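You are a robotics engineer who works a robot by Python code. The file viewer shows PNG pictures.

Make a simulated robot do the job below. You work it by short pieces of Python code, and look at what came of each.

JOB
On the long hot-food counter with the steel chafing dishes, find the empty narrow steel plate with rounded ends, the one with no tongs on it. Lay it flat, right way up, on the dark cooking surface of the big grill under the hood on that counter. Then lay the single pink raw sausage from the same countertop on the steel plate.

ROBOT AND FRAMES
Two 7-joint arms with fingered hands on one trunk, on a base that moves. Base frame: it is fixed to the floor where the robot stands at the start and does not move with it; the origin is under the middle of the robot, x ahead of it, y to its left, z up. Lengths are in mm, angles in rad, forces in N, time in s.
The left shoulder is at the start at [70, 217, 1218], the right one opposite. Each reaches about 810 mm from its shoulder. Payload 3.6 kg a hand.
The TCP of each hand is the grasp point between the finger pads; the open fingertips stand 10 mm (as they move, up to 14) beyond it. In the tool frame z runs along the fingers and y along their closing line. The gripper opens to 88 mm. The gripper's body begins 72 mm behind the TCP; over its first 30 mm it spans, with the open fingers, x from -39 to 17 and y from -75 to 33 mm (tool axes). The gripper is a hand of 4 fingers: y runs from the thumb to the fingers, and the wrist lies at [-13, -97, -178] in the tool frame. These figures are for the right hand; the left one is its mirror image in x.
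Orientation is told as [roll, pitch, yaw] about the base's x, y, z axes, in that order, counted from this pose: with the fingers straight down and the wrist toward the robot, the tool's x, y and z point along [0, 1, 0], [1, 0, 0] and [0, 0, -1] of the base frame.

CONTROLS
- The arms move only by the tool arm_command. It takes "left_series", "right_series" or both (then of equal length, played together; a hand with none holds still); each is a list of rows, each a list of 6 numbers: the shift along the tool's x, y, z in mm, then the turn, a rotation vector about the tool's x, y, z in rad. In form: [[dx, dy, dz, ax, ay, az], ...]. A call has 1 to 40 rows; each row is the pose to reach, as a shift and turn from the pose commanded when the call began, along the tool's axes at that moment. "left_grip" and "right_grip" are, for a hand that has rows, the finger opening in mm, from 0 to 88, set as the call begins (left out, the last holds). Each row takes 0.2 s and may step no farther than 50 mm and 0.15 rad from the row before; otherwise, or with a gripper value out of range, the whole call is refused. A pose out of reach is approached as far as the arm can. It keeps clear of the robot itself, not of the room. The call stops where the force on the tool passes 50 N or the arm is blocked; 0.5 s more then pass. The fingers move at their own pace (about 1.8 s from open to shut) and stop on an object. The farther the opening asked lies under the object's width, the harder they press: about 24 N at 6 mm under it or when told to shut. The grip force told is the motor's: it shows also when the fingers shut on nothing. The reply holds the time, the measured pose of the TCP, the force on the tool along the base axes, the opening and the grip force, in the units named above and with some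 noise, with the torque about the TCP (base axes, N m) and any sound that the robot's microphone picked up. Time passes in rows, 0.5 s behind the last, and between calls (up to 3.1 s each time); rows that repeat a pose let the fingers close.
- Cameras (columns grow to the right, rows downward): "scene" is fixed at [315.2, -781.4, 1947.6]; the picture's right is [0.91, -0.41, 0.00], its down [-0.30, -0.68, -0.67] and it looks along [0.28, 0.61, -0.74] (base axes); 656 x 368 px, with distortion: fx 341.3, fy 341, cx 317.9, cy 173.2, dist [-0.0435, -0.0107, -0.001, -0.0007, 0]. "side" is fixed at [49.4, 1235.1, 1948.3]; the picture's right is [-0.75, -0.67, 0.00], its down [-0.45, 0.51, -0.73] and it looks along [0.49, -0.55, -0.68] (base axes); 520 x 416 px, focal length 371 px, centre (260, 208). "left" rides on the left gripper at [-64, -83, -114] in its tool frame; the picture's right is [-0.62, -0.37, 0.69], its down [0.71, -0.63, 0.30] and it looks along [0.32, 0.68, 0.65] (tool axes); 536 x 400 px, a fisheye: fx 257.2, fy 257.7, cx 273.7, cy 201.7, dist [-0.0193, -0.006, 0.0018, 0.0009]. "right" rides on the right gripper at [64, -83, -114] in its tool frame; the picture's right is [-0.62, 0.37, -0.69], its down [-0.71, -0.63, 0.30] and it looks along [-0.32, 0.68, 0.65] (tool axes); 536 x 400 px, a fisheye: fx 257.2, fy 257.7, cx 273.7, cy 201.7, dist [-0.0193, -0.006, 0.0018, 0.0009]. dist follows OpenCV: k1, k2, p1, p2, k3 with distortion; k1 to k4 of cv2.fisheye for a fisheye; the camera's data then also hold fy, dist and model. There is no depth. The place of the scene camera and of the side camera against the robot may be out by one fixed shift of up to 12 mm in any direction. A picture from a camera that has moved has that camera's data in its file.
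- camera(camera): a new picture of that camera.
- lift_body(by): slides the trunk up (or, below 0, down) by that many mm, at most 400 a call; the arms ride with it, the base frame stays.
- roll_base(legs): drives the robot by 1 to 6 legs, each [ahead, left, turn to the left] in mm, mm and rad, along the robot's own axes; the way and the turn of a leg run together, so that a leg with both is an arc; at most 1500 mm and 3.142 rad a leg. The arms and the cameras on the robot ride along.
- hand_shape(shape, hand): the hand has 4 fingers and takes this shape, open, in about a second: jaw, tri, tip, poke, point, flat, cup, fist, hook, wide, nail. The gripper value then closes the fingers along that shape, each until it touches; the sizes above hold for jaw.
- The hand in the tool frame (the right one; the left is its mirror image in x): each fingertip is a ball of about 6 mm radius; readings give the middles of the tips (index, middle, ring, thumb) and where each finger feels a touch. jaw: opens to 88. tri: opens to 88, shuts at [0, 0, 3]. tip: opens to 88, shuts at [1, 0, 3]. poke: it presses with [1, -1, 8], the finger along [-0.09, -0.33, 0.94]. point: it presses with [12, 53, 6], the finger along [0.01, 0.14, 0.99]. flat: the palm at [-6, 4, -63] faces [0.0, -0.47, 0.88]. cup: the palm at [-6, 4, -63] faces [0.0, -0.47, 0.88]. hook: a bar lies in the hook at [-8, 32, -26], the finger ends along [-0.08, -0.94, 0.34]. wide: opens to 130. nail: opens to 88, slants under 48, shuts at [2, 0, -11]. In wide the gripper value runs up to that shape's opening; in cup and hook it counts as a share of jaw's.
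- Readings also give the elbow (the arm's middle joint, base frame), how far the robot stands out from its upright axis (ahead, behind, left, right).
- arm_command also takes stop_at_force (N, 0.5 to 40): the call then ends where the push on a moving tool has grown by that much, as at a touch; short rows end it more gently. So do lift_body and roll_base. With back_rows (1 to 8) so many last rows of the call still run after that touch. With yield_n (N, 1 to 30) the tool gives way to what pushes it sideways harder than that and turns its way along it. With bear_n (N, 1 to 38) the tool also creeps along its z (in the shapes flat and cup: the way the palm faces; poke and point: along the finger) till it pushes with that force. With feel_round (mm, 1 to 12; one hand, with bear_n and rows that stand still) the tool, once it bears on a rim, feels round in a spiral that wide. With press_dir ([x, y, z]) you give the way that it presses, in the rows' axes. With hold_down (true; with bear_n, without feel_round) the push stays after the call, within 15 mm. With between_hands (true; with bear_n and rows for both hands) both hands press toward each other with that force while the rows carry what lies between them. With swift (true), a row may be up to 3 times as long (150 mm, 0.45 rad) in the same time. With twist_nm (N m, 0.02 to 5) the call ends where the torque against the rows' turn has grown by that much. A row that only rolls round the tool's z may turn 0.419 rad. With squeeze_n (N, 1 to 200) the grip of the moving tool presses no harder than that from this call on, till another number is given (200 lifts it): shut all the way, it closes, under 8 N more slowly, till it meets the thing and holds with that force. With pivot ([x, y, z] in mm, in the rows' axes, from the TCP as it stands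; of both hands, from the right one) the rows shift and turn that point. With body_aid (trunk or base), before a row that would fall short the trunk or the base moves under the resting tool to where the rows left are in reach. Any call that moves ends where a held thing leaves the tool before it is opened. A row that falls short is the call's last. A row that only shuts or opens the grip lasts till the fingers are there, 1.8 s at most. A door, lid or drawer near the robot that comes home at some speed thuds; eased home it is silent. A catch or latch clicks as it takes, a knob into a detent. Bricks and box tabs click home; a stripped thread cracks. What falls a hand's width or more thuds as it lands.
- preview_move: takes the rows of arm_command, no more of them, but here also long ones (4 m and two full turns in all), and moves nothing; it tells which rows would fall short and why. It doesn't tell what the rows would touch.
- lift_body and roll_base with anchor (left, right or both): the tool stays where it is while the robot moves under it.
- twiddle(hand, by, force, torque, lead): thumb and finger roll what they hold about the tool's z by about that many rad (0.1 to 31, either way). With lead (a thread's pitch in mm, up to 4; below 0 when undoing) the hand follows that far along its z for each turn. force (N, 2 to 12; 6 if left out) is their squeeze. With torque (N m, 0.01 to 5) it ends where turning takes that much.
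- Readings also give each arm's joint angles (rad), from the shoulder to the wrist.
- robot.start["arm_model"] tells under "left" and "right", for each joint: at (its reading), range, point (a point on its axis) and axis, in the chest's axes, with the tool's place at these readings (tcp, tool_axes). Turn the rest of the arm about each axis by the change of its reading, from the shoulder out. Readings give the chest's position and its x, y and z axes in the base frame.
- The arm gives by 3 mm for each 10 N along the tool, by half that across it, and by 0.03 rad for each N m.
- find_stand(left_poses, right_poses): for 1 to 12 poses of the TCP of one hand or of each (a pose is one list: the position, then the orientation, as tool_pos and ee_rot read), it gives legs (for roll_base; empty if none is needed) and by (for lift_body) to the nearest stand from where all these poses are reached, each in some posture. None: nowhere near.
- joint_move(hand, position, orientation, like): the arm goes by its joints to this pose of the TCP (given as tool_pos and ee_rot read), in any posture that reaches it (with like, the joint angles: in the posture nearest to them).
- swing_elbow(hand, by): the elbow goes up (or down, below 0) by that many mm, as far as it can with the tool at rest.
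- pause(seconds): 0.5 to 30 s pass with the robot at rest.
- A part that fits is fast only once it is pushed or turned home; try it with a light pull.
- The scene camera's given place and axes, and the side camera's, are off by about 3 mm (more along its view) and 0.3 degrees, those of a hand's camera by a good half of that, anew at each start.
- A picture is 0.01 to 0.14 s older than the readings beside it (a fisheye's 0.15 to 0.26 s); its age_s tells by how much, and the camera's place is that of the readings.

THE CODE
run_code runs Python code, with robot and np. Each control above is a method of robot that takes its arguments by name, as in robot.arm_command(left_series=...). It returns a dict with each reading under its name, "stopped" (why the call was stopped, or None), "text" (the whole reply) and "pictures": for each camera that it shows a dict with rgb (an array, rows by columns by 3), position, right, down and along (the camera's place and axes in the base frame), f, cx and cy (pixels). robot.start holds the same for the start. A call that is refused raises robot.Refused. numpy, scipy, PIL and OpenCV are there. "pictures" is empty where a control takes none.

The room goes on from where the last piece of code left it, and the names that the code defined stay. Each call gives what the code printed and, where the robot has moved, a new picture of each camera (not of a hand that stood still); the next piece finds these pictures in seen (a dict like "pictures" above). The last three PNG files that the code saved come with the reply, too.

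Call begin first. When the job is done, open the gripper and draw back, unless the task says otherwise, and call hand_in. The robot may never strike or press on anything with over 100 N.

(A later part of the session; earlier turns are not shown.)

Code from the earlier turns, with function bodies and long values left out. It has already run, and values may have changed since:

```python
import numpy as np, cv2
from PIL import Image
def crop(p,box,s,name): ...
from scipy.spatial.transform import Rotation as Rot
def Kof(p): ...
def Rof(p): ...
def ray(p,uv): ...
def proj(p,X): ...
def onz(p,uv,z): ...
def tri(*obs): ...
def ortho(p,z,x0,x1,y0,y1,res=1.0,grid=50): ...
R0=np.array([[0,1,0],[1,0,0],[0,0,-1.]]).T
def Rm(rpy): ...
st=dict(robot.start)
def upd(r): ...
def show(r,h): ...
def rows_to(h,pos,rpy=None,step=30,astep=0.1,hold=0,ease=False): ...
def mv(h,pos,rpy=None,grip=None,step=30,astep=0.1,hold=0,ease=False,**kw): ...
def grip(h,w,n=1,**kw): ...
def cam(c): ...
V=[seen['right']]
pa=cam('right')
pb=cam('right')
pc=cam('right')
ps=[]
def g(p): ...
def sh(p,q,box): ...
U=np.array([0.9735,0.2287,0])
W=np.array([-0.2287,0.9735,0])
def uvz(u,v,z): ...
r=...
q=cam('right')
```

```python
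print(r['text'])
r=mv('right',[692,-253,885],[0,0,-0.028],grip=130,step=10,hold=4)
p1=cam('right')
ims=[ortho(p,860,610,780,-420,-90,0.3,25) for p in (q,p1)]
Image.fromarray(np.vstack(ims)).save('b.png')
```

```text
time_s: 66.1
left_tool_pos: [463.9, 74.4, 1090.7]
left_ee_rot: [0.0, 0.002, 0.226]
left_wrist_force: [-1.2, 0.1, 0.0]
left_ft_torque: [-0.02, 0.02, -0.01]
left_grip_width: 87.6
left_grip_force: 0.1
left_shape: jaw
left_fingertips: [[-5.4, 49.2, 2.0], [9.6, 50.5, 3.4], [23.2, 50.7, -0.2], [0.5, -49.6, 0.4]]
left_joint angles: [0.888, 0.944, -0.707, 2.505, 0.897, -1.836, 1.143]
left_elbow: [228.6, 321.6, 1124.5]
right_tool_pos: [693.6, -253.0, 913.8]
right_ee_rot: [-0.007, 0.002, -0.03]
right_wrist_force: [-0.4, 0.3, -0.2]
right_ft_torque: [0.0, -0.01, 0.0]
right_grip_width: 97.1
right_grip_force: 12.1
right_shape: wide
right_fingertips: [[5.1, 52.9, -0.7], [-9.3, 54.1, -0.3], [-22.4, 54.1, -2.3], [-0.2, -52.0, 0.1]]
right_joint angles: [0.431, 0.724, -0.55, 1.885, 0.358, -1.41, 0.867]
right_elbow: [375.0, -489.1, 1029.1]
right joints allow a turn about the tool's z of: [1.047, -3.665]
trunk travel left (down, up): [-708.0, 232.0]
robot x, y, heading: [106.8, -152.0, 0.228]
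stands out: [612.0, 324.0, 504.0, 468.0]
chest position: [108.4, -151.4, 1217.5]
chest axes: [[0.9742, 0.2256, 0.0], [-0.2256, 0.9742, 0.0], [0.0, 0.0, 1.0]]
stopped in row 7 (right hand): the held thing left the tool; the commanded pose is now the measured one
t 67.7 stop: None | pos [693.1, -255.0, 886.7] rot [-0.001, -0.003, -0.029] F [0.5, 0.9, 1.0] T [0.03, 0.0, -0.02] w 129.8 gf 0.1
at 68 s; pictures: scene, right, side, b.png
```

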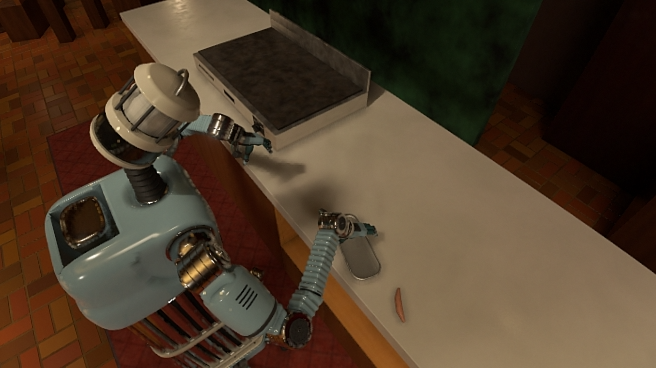

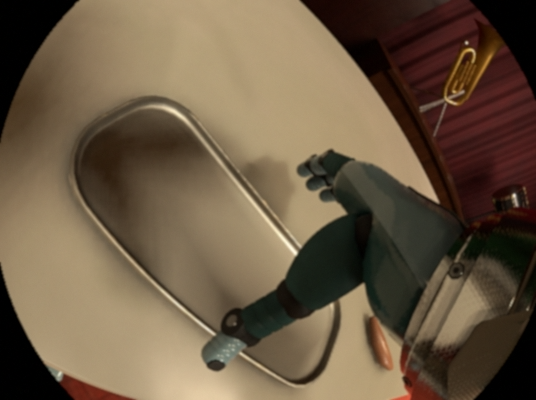

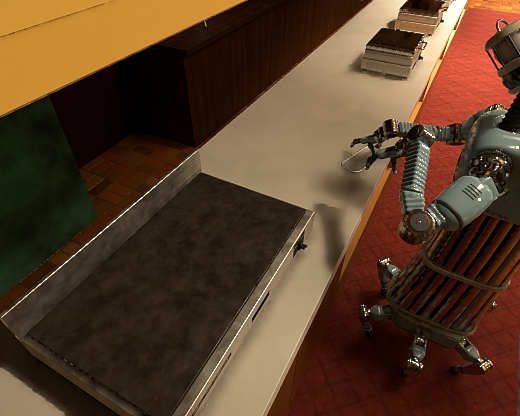

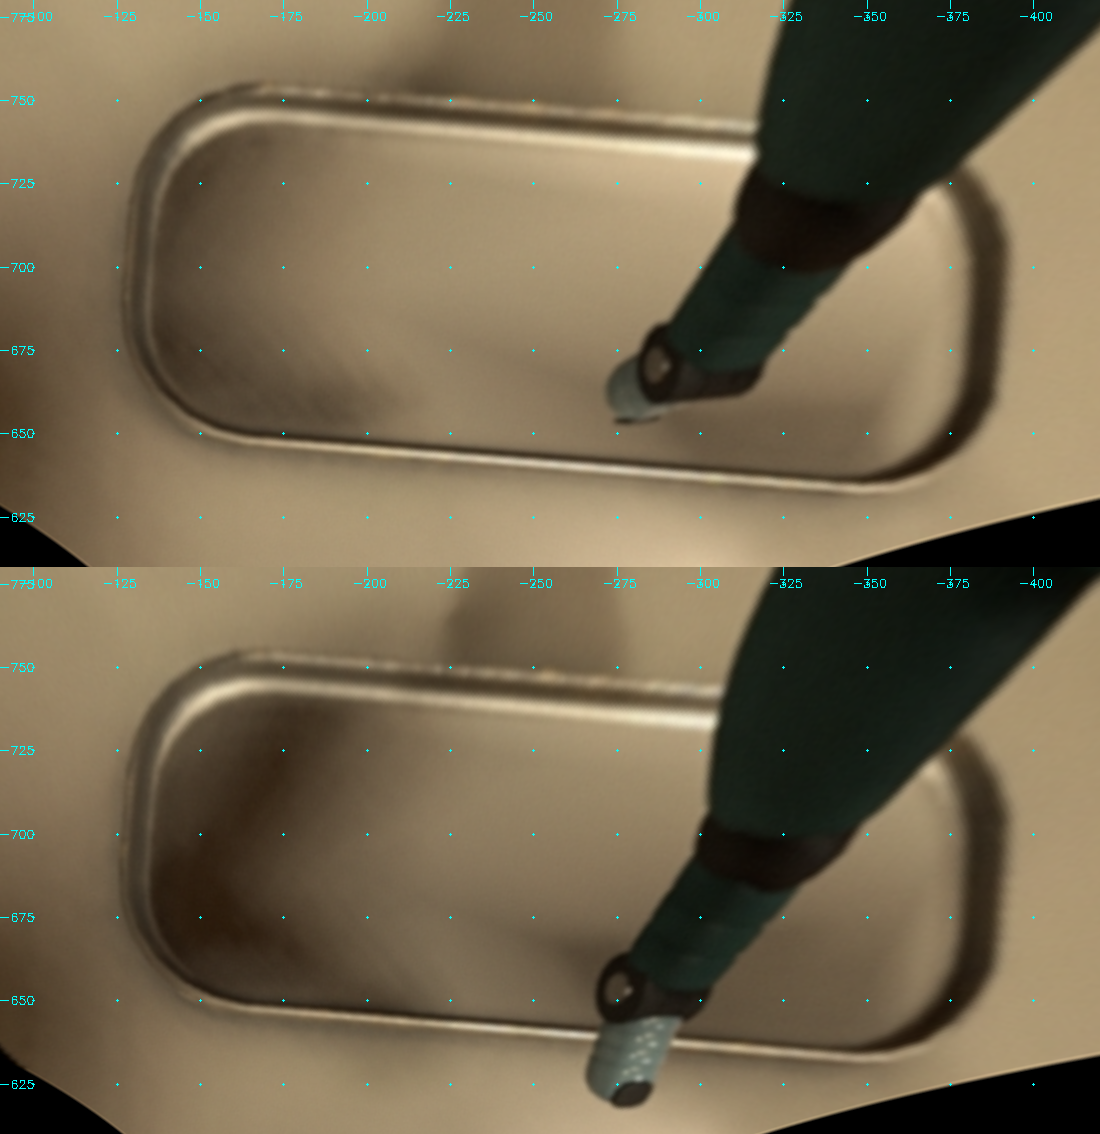

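```python
r=mv('right',[693.5,-256,865],[0,0,-0.078],step=8,hold=1)
r=mv('right',[693.5,-256,851],[0,0,-0.078],step=3,stop_at_force=3)
r=grip('right',102,8,squeeze_n=200)
for i in range(3):
    r=upd(robot.pause(seconds=0.7)); show(r,'right'); print(r['right_fingertips'])
pa=cam('right')
crop(pa,(150,100,400,400),4,'a.png')
```

```text
t 68.7 stop: None | pos [692.1, -254.3, 863.5] rot [0.0, -0.001, -0.072] F [0.5, 0.3, 0.2] T [0.0, 0.03, -0.02] w 129.8 gf 0.0
t 70.0 stop: None | pos [693.8, -257.4, 852.4] rot [0.002, 0.006, -0.082] F [0.2, -0.1, -0.5] T [0.0, 0.0, 0.03] w 129.8 gf 0.1
t 72.5 stop: None | pos [694.3, -257.0, 856.2] rot [0.004, 0.004, -0.08] F [0.2, -0.1, 3.0] T [0.0, 0.05, 0.07] w 104.6 gf 9.2
    right_touch: [[4.6, 53.8, -7.3], [-9.5, 53.2, -1.3], [-22.5, 54.1, -4.2], [-0.4, -55.7, -7.1]]
   tips [[5.0, 57.7, -3.3], [-9.9, 58.5, -0.6], [-23.2, 58.5, -3.3], [0.4, -61.0, -3.4]]
t 73.2 stop: None | pos [694.6, -257.1, 856.3] rot [0.004, 0.002, -0.08] F [1.0, 0.8, 4.3] T [-0.03, -0.1, 0.02] w 104.4 gf 9.8
    right_touch: [[4.9, 53.2, -5.6], [-8.7, 55.7, 1.3], [-22.9, 52.7, -5.1], [1.3, -57.5, -5.7]]
[[5.2, 57.9, -2.0], [-9.9, 58.5, -0.6], [-23.2, 58.5, -3.3], [1.0, -60.5, -5.7]]
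t 73.9 stop: None | pos [694.8, -257.0, 856.6] rot [0.004, 0.004, -0.08] F [0.6, -0.1, 4.8] T [-0.01, 0.02, 0.04] w 103.2 gf 10.2
    right_touch: [[4.6, 53.2, -6.2], [-9.1, 54.1, 0.2], [-22.3, 52.6, -5.0], [-0.1, -57.0, -6.4]]
[[5.5, 57.0, -1.6], [-8.8, 56.8, 0.6], [-23.0, 57.1, -2.1], [-0.5, -60.9, -3.6]]
t 74.6 stop: None | pos [694.7, -256.9, 856.4] rot [0.004, 0.004, -0.08] F [0.5, -0.4, 5.4] T [0.03, 0.06, 0.02] w 104.5 gf 12.7
    right_touch: [[5.1, 53.0, -6.9], [-9.4, 53.6, -0.5], [-22.8, 52.8, -4.9], [-0.9, -56.6, -6.6]]
[[5.5, 57.0, -1.6], [-9.4, 56.8, -1.2], [-23.0, 57.1, -2.1], [-0.5, -60.9, -3.6]]
at 75 s; pictures: scene, right, side, a.png
```

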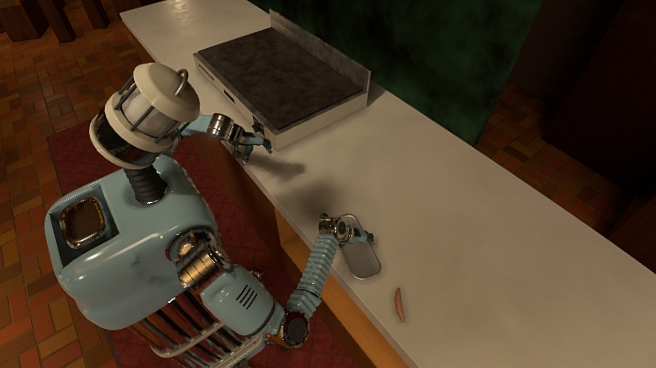

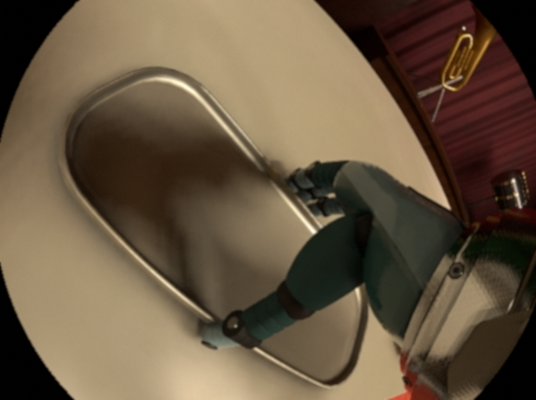

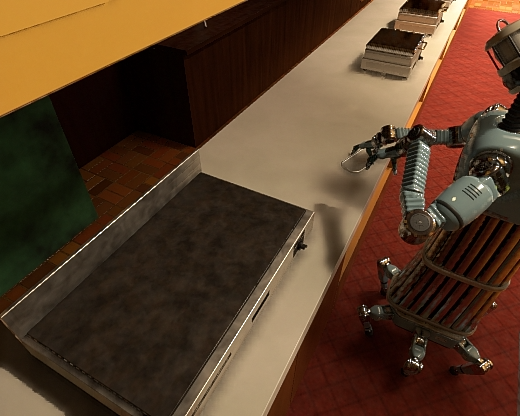

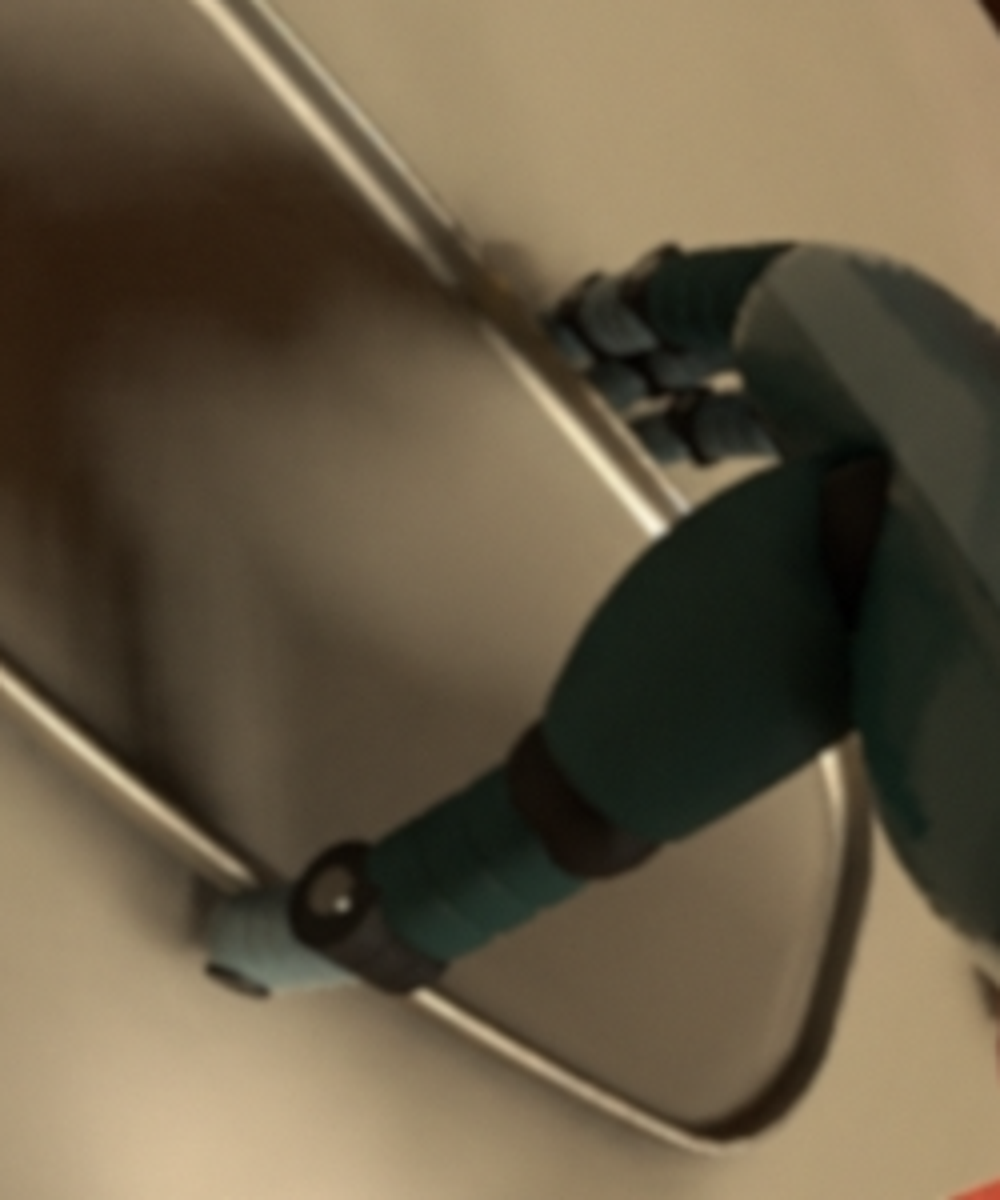

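```python
def chk():
    q=cam('right'); print('      img',sh(pa,q,(125,55,215,105)),sh(pa,q,(290,345,360,385)),'tips',st['right_fingertips']); return q
r=mv('right',[694.5,-257,866],None,step=2); chk()
for i in range(3):
    r=upd(robot.pause(seconds=1.5)); show(r,'right'); chk()
for i in range(3):
    rows=[[0,0,z,0,0,0] for z in (-3,-8,-10,-8,-3,0)*2]
    r=upd(robot.arm_command(right_series=rows)); show(r,'right'); chk()
    if r['stopped']: break
```

```text
t 76.4 stop: stopped in row 5 (right hand): the held thing left the tool; the commanded pose is now the measured one | pos [694.2, -256.5, 862.5] rot [0.001, 0.008, -0.08] F [-0.5, 0.6, 0.1] T [0.01, -0.01, 0.01] w 100.9 gf 0.1
      img (-15, 15, 0.96) (-12, 14, 0.88) tips [[5.1, 55.9, -2.5], [-8.9, 56.2, 0.0], [-23.4, 56.9, -3.3], [-0.1, -56.5, -2.1]]
t 77.9 stop: None | pos [694.4, -256.6, 862.4] rot [0.003, 0.006, -0.082] F [0.0, -0.3, 0.0] T [0.0, 0.0, 0.01] w 101.2 gf 0.2
      img (-15, 15, 0.96) (-12, 14, 0.88) tips [[5.1, 55.9, -2.5], [-8.9, 56.2, 0.0], [-23.4, 56.9, -3.3], [-0.1, -56.5, -2.1]]
t 79.4 stop: None | pos [694.4, -256.6, 862.4] rot [0.003, 0.006, -0.082] F [0.3, 0.8, -0.5] T [0.0, 0.04, 0.02] w 101.2 gf 0.1
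      img (-15, 15, 0.96) (-12, 14, 0.88) tips [[5.1, 55.9, -2.5], [-8.9, 56.2, 0.0], [-23.4, 56.9, -3.3], [-0.1, -56.5, -2.1]]
t 80.9 stop: None | pos [694.4, -256.6, 862.4] rot [0.003, 0.006, -0.082] F [-0.2, 0.1, 0.2] T [0.01, -0.01, 0.03] w 101.2 gf 0.0
      img (-15, 15, 0.96) (-12, 14, 0.88) tips [[5.1, 55.9, -2.5], [-8.9, 56.2, 0.0], [-23.4, 56.9, -3.3], [-0.1, -56.5, -2.1]]
t 83.6 stop: None | pos [694.3, -255.7, 861.5] rot [0.004, 0.007, -0.082] F [-0.3, -0.7, -0.3] T [-0.01, 0.01, 0.01] w 101.2 gf 0.0
      img (-15, 15, 0.74) (-14, 13, 0.88) tips [[5.1, 55.9, -2.5], [-8.9, 56.2, 0.0], [-23.4, 58.1, -3.8], [-0.1, -56.5, -2.1]]
t 86.4 stop: None | pos [694.3, -255.6, 863.8] rot [0.001, 0.006, -0.083] F [0.3, 0.2, -0.5] T [0.02, 0.02, -0.02] w 101.2 gf 0.0
      img (-15, 15, 0.72) (-13, 13, 0.88) tips [[5.1, 55.9, -2.5], [-8.9, 56.2, 0.0], [-23.4, 58.1, -3.8], [-0.1, -56.5, -2.1]]
t 89.1 stop: None | pos [693.3, -255.6, 862.9] rot [0.001, 0.006, -0.083] F [0.2, 0.3, -0.7] T [0.02, 0.01, 0.01] w 101.2 gf 0.0
      img (-15, 15, 0.74) (-13, 13, 0.88) tips [[5.1, 55.9, -2.5], [-8.9, 56.2, 0.0], [-23.4, 58.1, -3.8], [-0.1, -56.5, -2.1]]
at 89 s; pictures: scene, right, side
```

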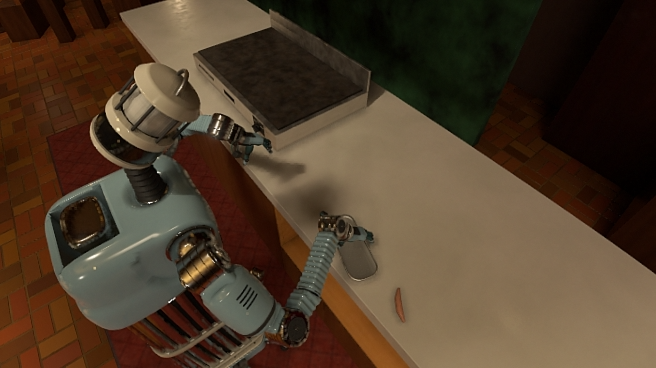

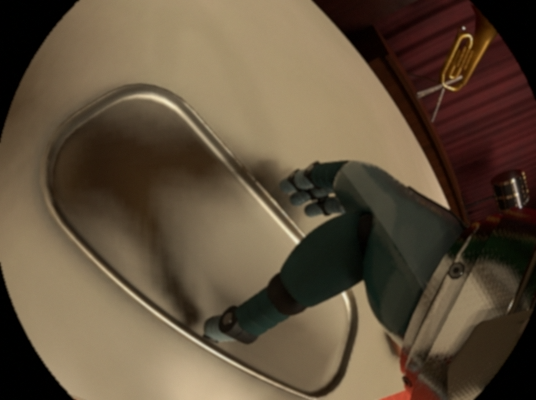

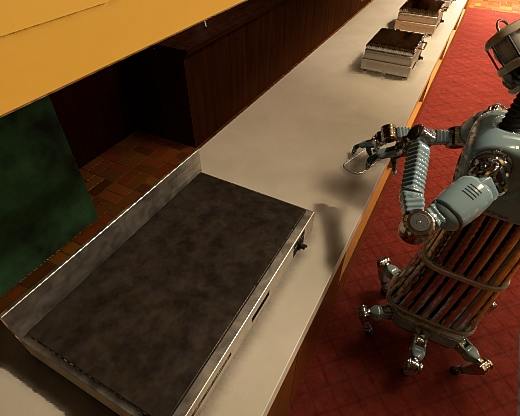

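```python
r=mv('right',[690,-257,900],[0,0,-0.08],step=10)
r=upd(robot.hand_shape(shape='jaw',hand='right')); show(r,'right')
p1=cam('right')
pics=[]
for w in (40,20,0):
    grip('right',w,5); pics.append(cam('right'))
Image.fromarray(ortho(p1,860,590,780,-420,-90,0.3,25)).save('b.png')
Image.fromarray(np.hstack([p['rgb'][130:330,180:400] for p in pics])).resize((1650,500),Image.BICUBIC).save('a.png')
```

```text
t 90.4 stop: None | pos [689.2, -256.7, 897.9] rot [0.003, 0.005, -0.08] F [-1.2, -0.1, 0.6] T [0.0, 0.02, 0.0] w 101.2 gf 0.0
t 91.3 stop: None | pos [689.0, -257.0, 897.4] rot [0.001, 0.006, -0.082] F [-0.1, 0.3, 0.4] T [-0.01, 0.01, 0.01] w 80.9 gf 0.1
t 94.5 stop: None | pos [689.0, -256.9, 897.4] rot [0.001, 0.006, -0.082] F [-0.9, -0.6, 0.4] T [-0.01, 0.02, 0.0] w 39.6 gf 0.1
   tips [[4.8, 25.3, 3.3], [-8.7, 26.5, 3.4], [-23.3, 26.2, -0.5], [-0.5, -26.0, 2.8]]
t 96.5 stop: None | pos [689.0, -256.9, 897.4] rot [0.001, 0.006, -0.082] F [-0.6, 0.1, 0.4] T [-0.02, 0.03, -0.01] w 20.0 gf 0.1
   tips [[4.9, 16.1, 2.5], [-8.6, 16.1, 3.7], [-22.4, 16.0, -0.1], [-0.5, -16.1, 1.3]]
t 98.8 stop: None | pos [689.0, -256.9, 897.4] rot [0.001, 0.006, -0.082] F [-0.3, -0.7, -0.5] T [0.04, 0.01, -0.02] w 0.2 gf 23.7
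   tips [[5.6, -0.8, 1.7], [-9.6, 1.3, 3.5], [-23.4, 3.0, -0.2], [-1.5, 0.9, 0.0]]
at 99 s; pictures: scene, right, side, b.png, a.png
```

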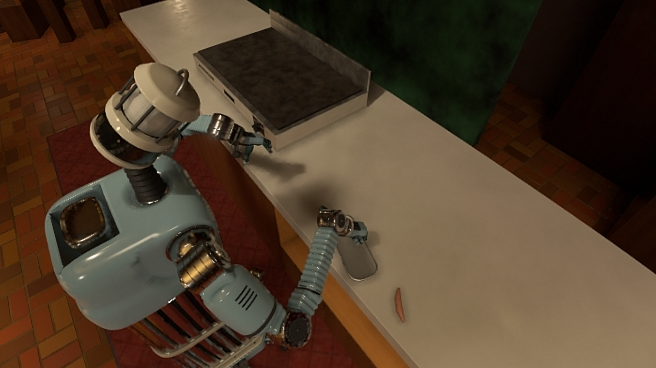

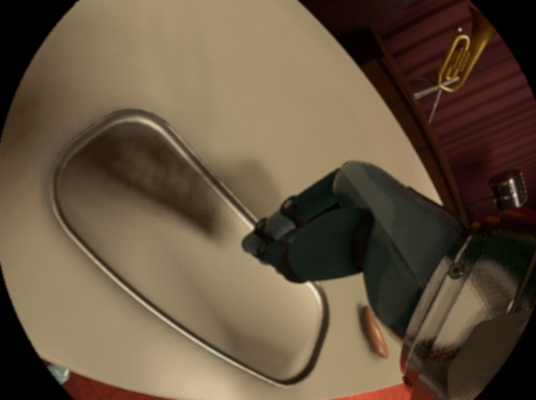

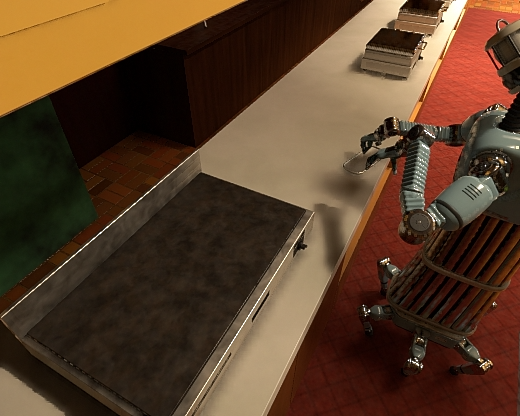

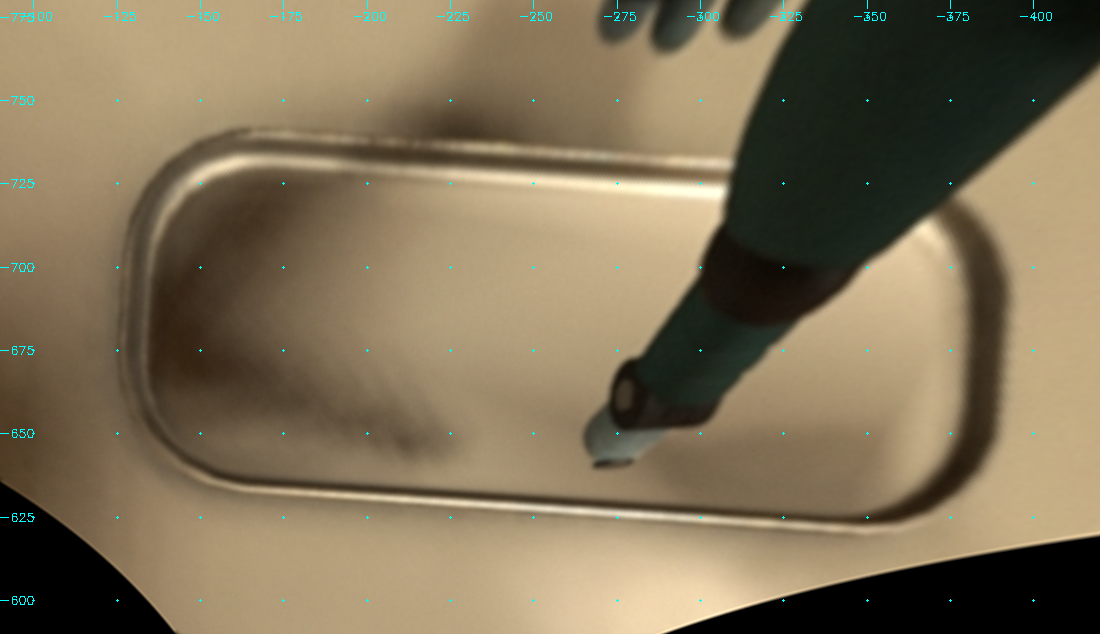

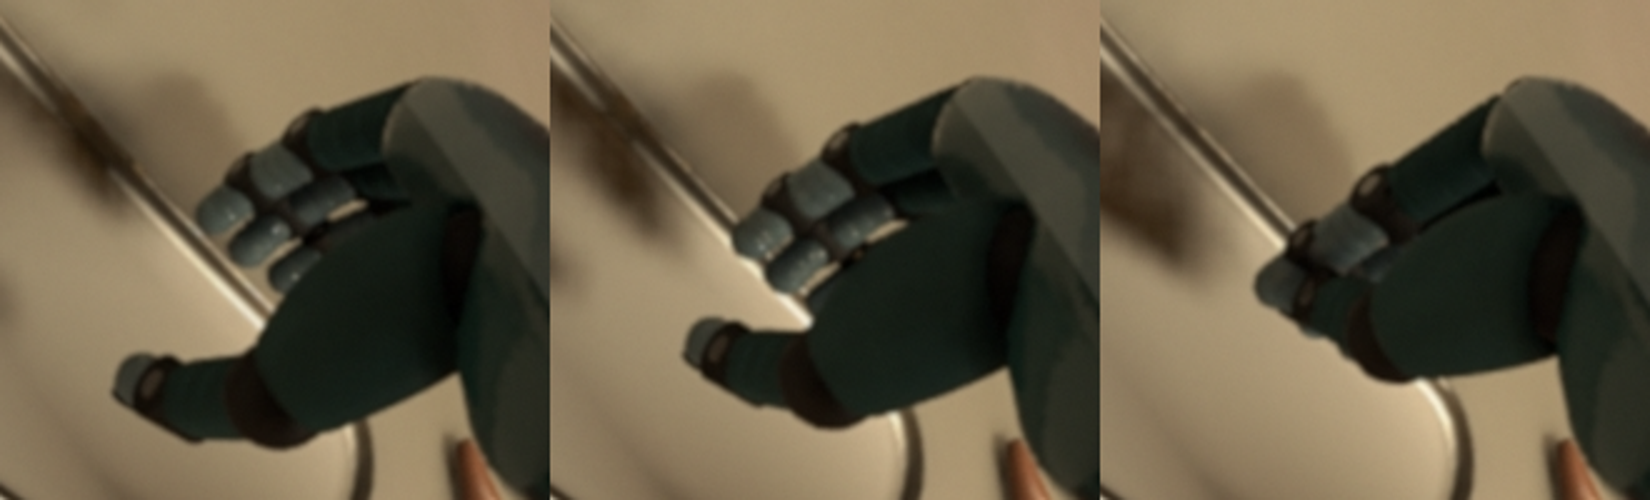

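```python
r=mv('right',[731,-260,880],[0,0,-0.069],grip=26,step=10,hold=3)
r=mv('right',[731,-260,852],[0,0,-0.069],step=2,stop_at_force=2)
print(r['right_fingertips'])
crop(cam('right'),(170,130,400,330),4,'a.png')
```

```text
t 100.6 stop: None | pos [732.7, -259.3, 882.2] rot [-0.001, -0.001, -0.065] F [0.0, -0.2, -0.3] T [-0.02, 0.04, 0.02] w 25.9 gf 0.0
t 103.4 stop: stopped in row 12 (right hand): the force on the tool changed by as much as was asked; the commanded pose now lies on the row's line, as far along as the tool got | pos [732.2, -258.8, 863.8] rot [-0.001, -0.001, -0.065] F [0.0, -0.4, 2.1] T [-0.05, 0.01, 0.0] w 24.4 gf 0.1
    right_touch: [-, -, -, [2.4, -22.7, 9.3]]
[[5.5, 18.3, 2.8], [-9.0, 18.8, 3.3], [-22.9, 18.8, 0.2], [-0.4, -18.3, 3.5]]
at 103 s; pictures: scene, right, side, a.png
```

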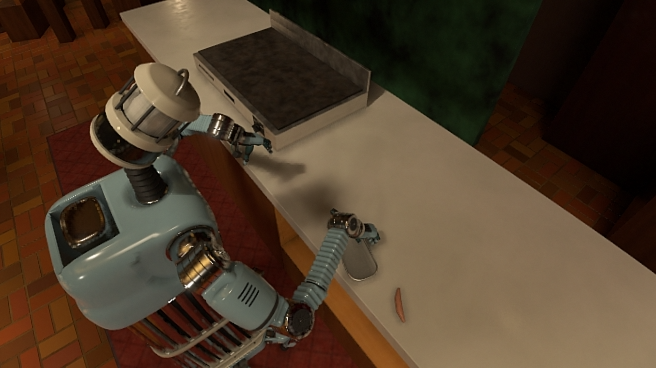

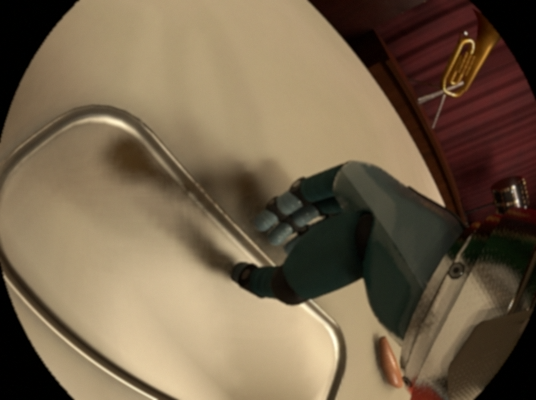

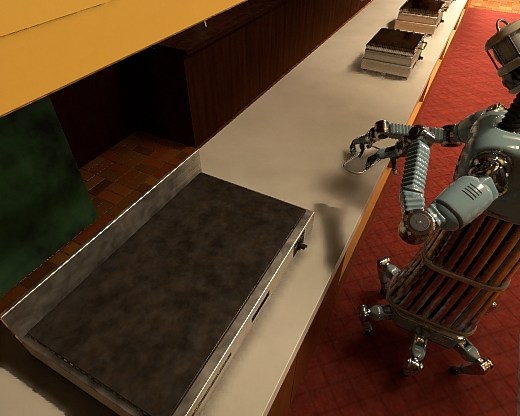

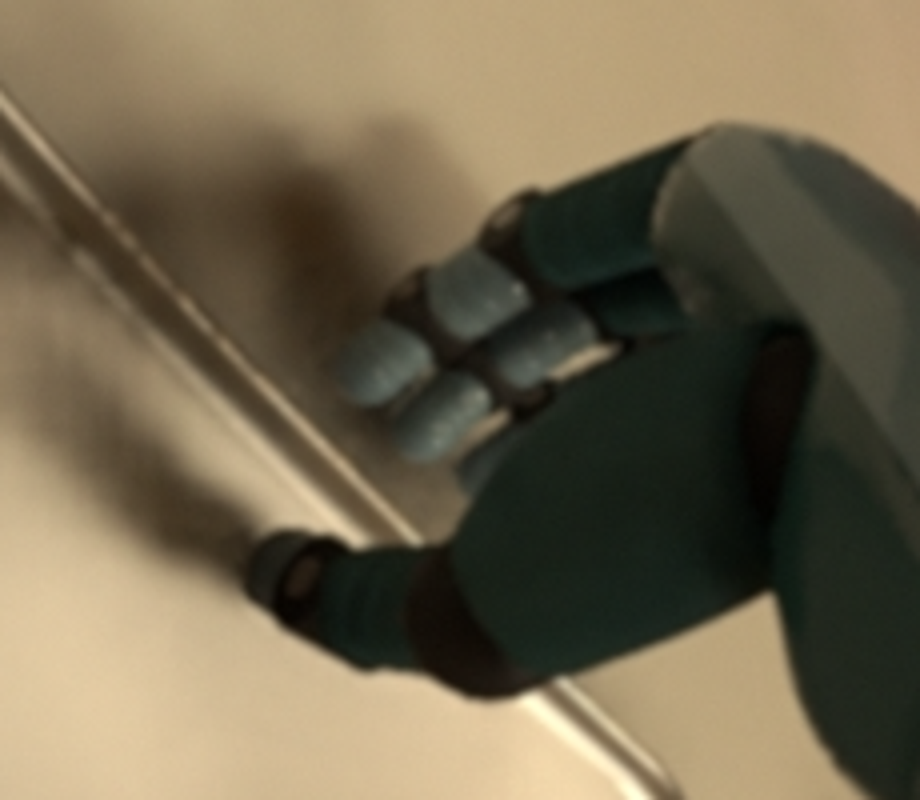

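```python
r=mv('right',[725,-260,900],[0,0,-0.069],step=10)
r=mv('right',[620,-290,930],[0,0,0.231],grip=88,ease=True,hold=3)
p1=cam('right')
def orthouv(p,z,u0,u1,v0,v1,res=0.5,grid=25):
    q=dict(p); M=np.array([U,W,[0,0,1]])
    for k in ('position','right','down','along'): q[k]=M@p[k]
    return ortho(q,z,u0,u1,v0,v1,res,grid)
Image.fromarray(np.vstack([orthouv(p,848.5,440,700,-720,-200,0.5,50) for p in (p1,V[1],V[0])])).save('b.png')
def rpy_of(R): return Rot.from_matrix(R@R0.T).as_euler('xyz')
def Rpalm(pitch):  # tool z forward (down by pitch), fingers below
    z=U*np.cos(pitch)-np.array([0,0,1])*np.sin(pitch); x=-W; y=np.cross(z,x)
    return np.array([x,y,z]).T
print(Rpalm(0.1),rpy_of(Rpalm(0.1)))
for u,v,z in ((480,-400,852),(380,-400,852),(600,-400,1020)):
    print(robot.find_stand(right_poses=[[*map(float,uvz(u,v,z)),*map(float,rpy_of(Rpalm(0.1)))]])['text'])
```

```text
t 104.6 stop: None | pos [724.6, -263.0, 901.7] rot [0.006, -0.005, -0.074] F [0.0, 0.6, -0.6] T [0.02, 0.01, 0.01] w 24.2 gf 0.1
t 106.5 stop: None | pos [620.1, -292.0, 930.7] rot [-0.002, 0.003, 0.235] F [-0.4, 0.2, 0.4] T [-0.01, -0.02, 0.01] w 81.6 gf 0.0
[[ 0.23 -0.1   0.97]
 [-0.97 -0.02  0.23]
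 [-0.   -1.   -0.1 ]] [ 0.    1.47 -2.91]
legs: []
by: 0.0
legs: []
by: 0.0
legs: []
by: 0.0
at 110 s; pictures: scene, right, side, b.png
```

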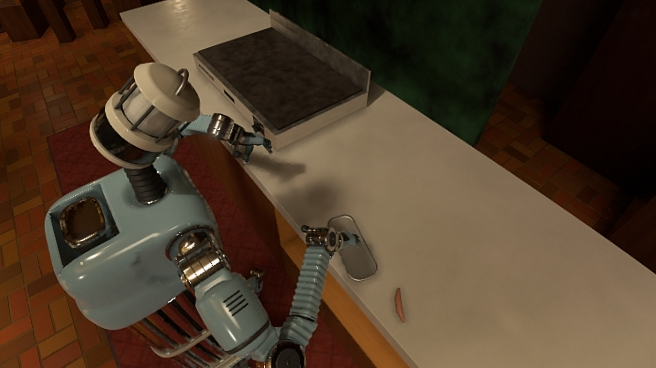

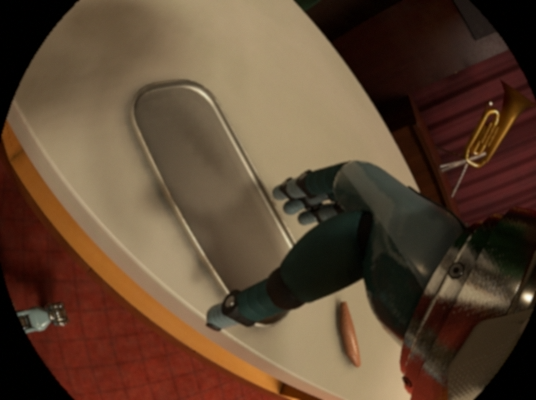

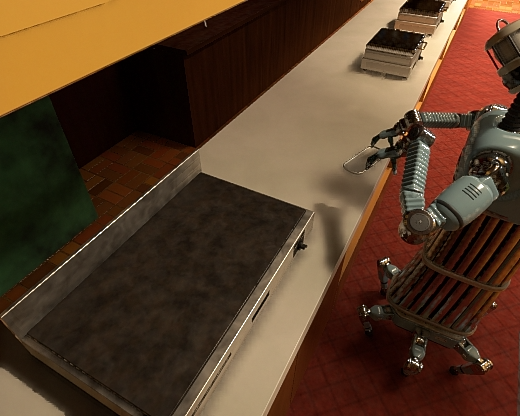

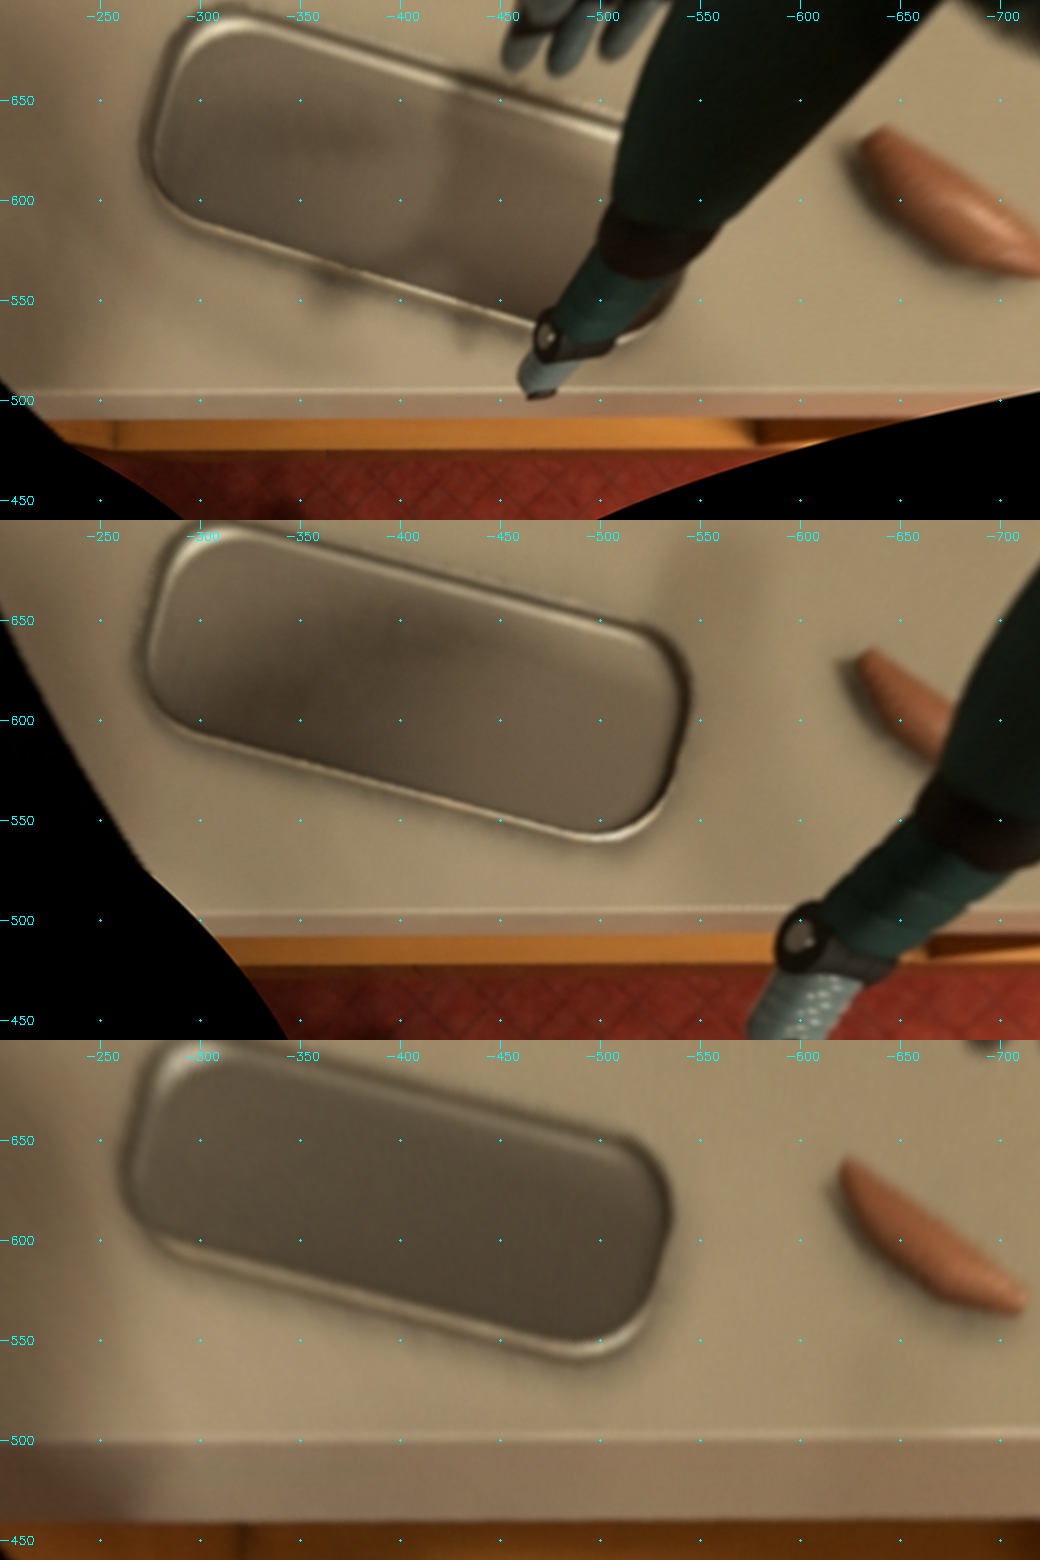

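```python
r=upd(robot.hand_shape(shape='wide',hand='right'))
r=mv('right',[680,-258,890],[0,0,-0.069],grip=130,ease=True,hold=2)
p1=cam('right')
r=mv('right',[679.5,-258,865],[0,0,-0.069],step=8,hold=1)
p2=cam('right')
Image.fromarray(np.vstack([ortho(p,860,600,760,-420,-90,0.3,25) for p in (p1,p2)])).save('b.png')
```

```text
t 114.9 stop: None | pos [679.0, -255.4, 889.9] rot [0.002, -0.001, -0.072] F [-0.4, 0.2, 0.5] T [0.0, -0.03, -0.02] w 128.7 gf 0.0
t 116.2 stop: None | pos [678.6, -256.6, 864.2] rot [0.002, 0.001, -0.072] F [-0.5, 0.4, -1.2] T [0.01, -0.01, -0.04] w 128.7 gf 0.1
at 116 s; pictures: scene, right, side, b.png
```

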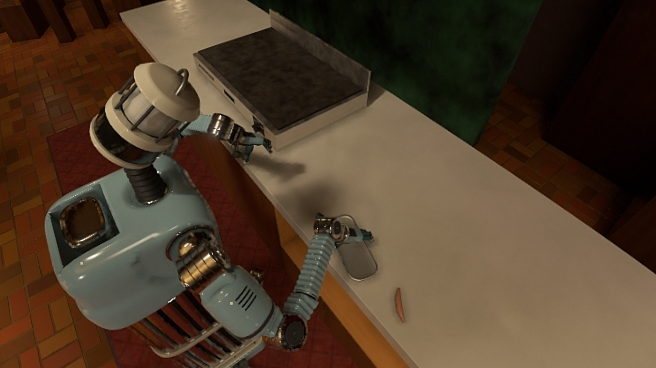

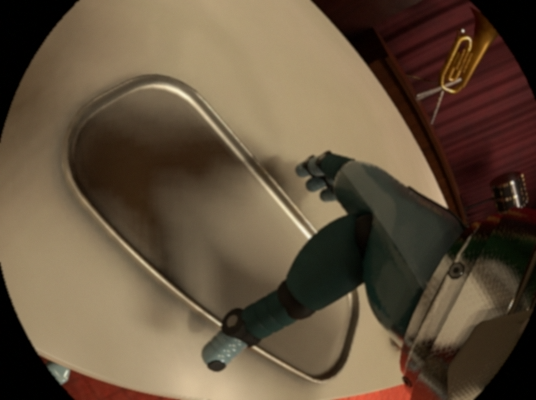

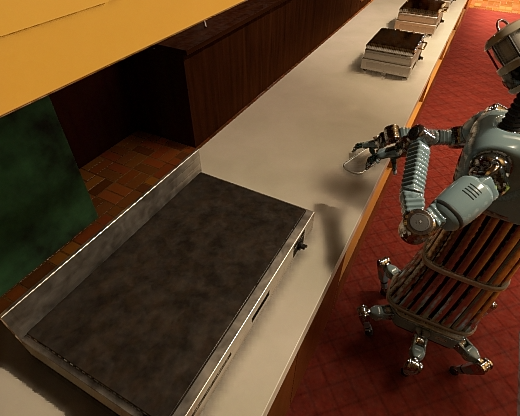

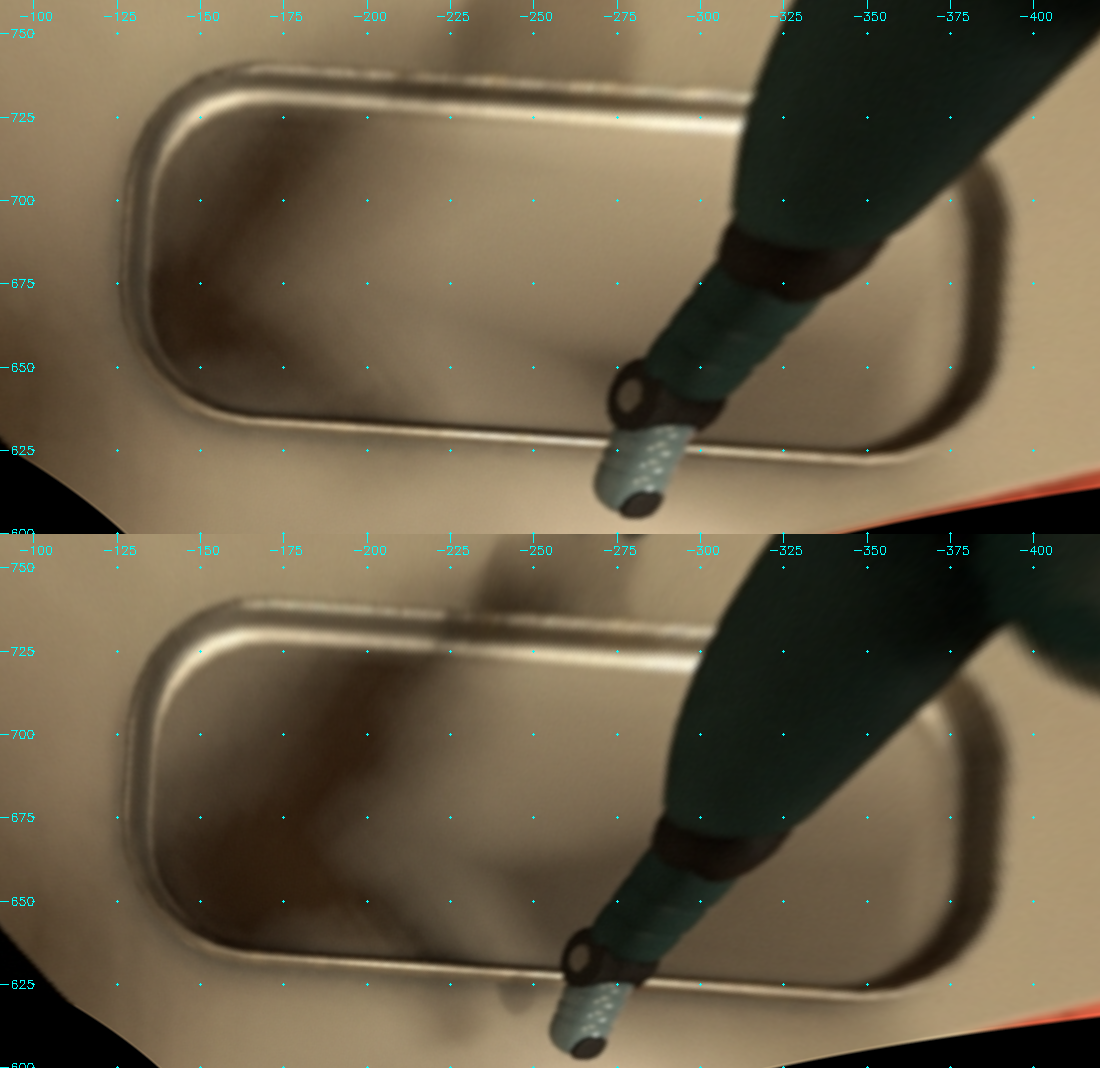

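```python
r=mv('right',[680,-257,852.5],[0,0,-0.069],step=3,stop_at_force=3)
r=grip('right',100,10,squeeze_n=6)
if not r['stopped']:
    z=st['right_tool_pos'][2]
    r=mv('right',uvz(585,-405,z),[0,0,0.234],step=4,astep=0.025,ease=True)
p1=cam('right')
Image.fromarray(orthouv(p1,860,450,680,-570,-240,0.3,25)).save('b.png')
```

```text
t 117.4 stop: None | pos [681.2, -257.2, 851.5] rot [0.0, 0.004, -0.063] F [1.2, -0.4, -0.1] T [-0.05, 0.01, 0.02] w 128.7 gf 0.1
t 120.0 stop: None | pos [681.1, -258.2, 853.5] rot [0.002, -0.005, -0.063] F [1.3, -0.1, 3.7] T [-0.04, -0.13, -0.03] w 108.1 gf 6.2
    right_touch: [[5.7, 52.8, -7.2], [-10.1, 58.7, 3.4], [-23.6, 53.2, -6.2], [-0.1, -57.0, -7.7]]
   tips [[5.0, 57.7, -3.6], [-9.7, 58.2, -0.5], [-22.5, 58.0, -4.1], [0.0, -61.7, -6.7]]
t 123.9 stop: None | pos [664.1, -260.8, 855.3] rot [-0.002, -0.001, 0.224] F [0.6, 0.1, 3.2] T [0.0, 0.07, -0.14] w 108.6 gf 5.8
    right_touch: [[6.4, 51.7, -7.0], [-8.5, 55.8, 2.6], [-23.3, 52.3, -4.6], [0.8, -58.1, -8.1]]
at 124 s; pictures: scene, right, side, b.png
```

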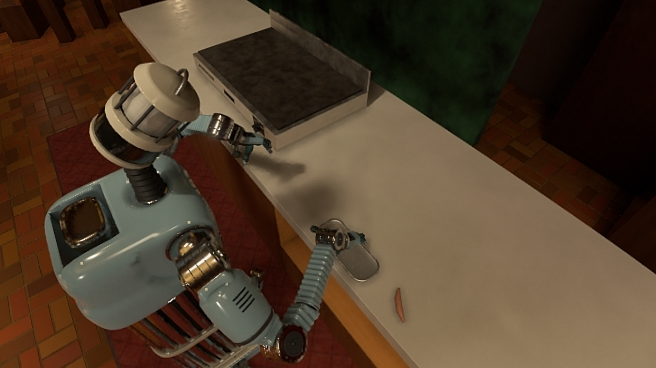

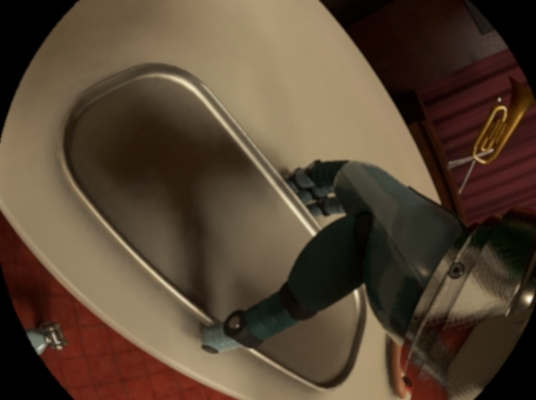

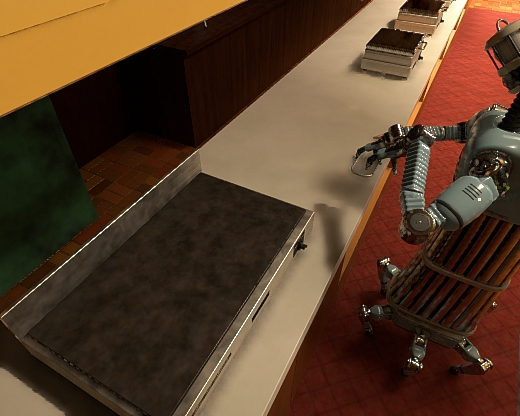

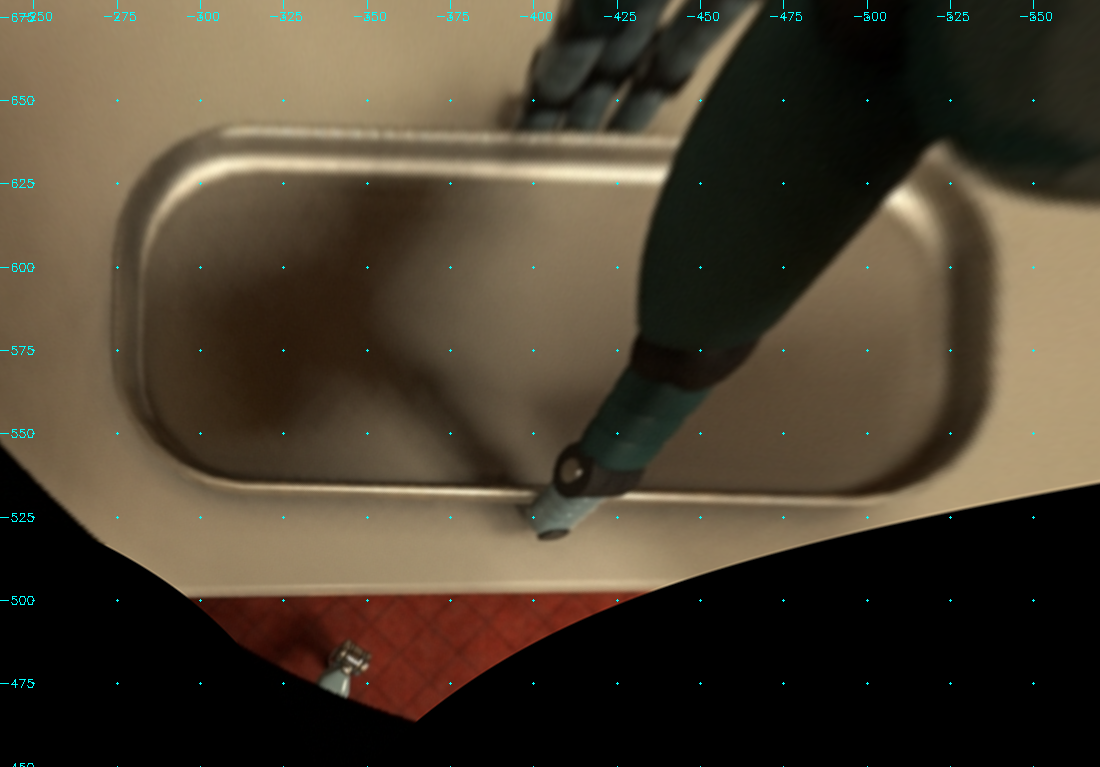

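```python
r=mv('right',uvz(558,-405,855),[0,0,0.262],step=4,astep=0.025,ease=True)
r=grip('right',130,5)
r=mv('right',uvz(558,-405,895),[0,0,0.231],step=10)
r=upd(robot.hand_shape(shape='jaw',hand='right'))
p1=cam('right')
Image.fromarray(orthouv(p1,860,450,680,-570,-240,0.3,25)).save('b.png')
```

```text
t 126.8 stop: None | pos [636.6, -264.5, 855.5] rot [0.0, 0.004, 0.27] F [0.7, 1.0, 5.0] T [0.04, -0.13, -0.01] w 108.9 gf 6.4
    right_touch: [[6.4, 51.8, -6.9], [-7.8, 59.8, 3.6], [-22.7, 51.0, -4.8], [1.0, -57.9, -6.8]]
t 129.3 stop: None | pos [636.7, -264.6, 855.5] rot [0.0, 0.004, 0.27] F [0.3, 0.0, -0.2] T [0.02, 0.03, -0.03] w 129.4 gf 0.1
   tips [[5.5, 70.4, -11.8], [-9.1, 70.9, -10.8], [-23.5, 71.1, -13.5], [0.1, -70.7, -13.4]]
t 130.5 stop: None | pos [634.1, -269.7, 892.7] rot [0.0, 0.005, 0.231] F [-0.9, 0.0, -0.4] T [0.0, 0.04, 0.01] w 129.4 gf 0.0
at 131 s; pictures: scene, right, side, b.png
```

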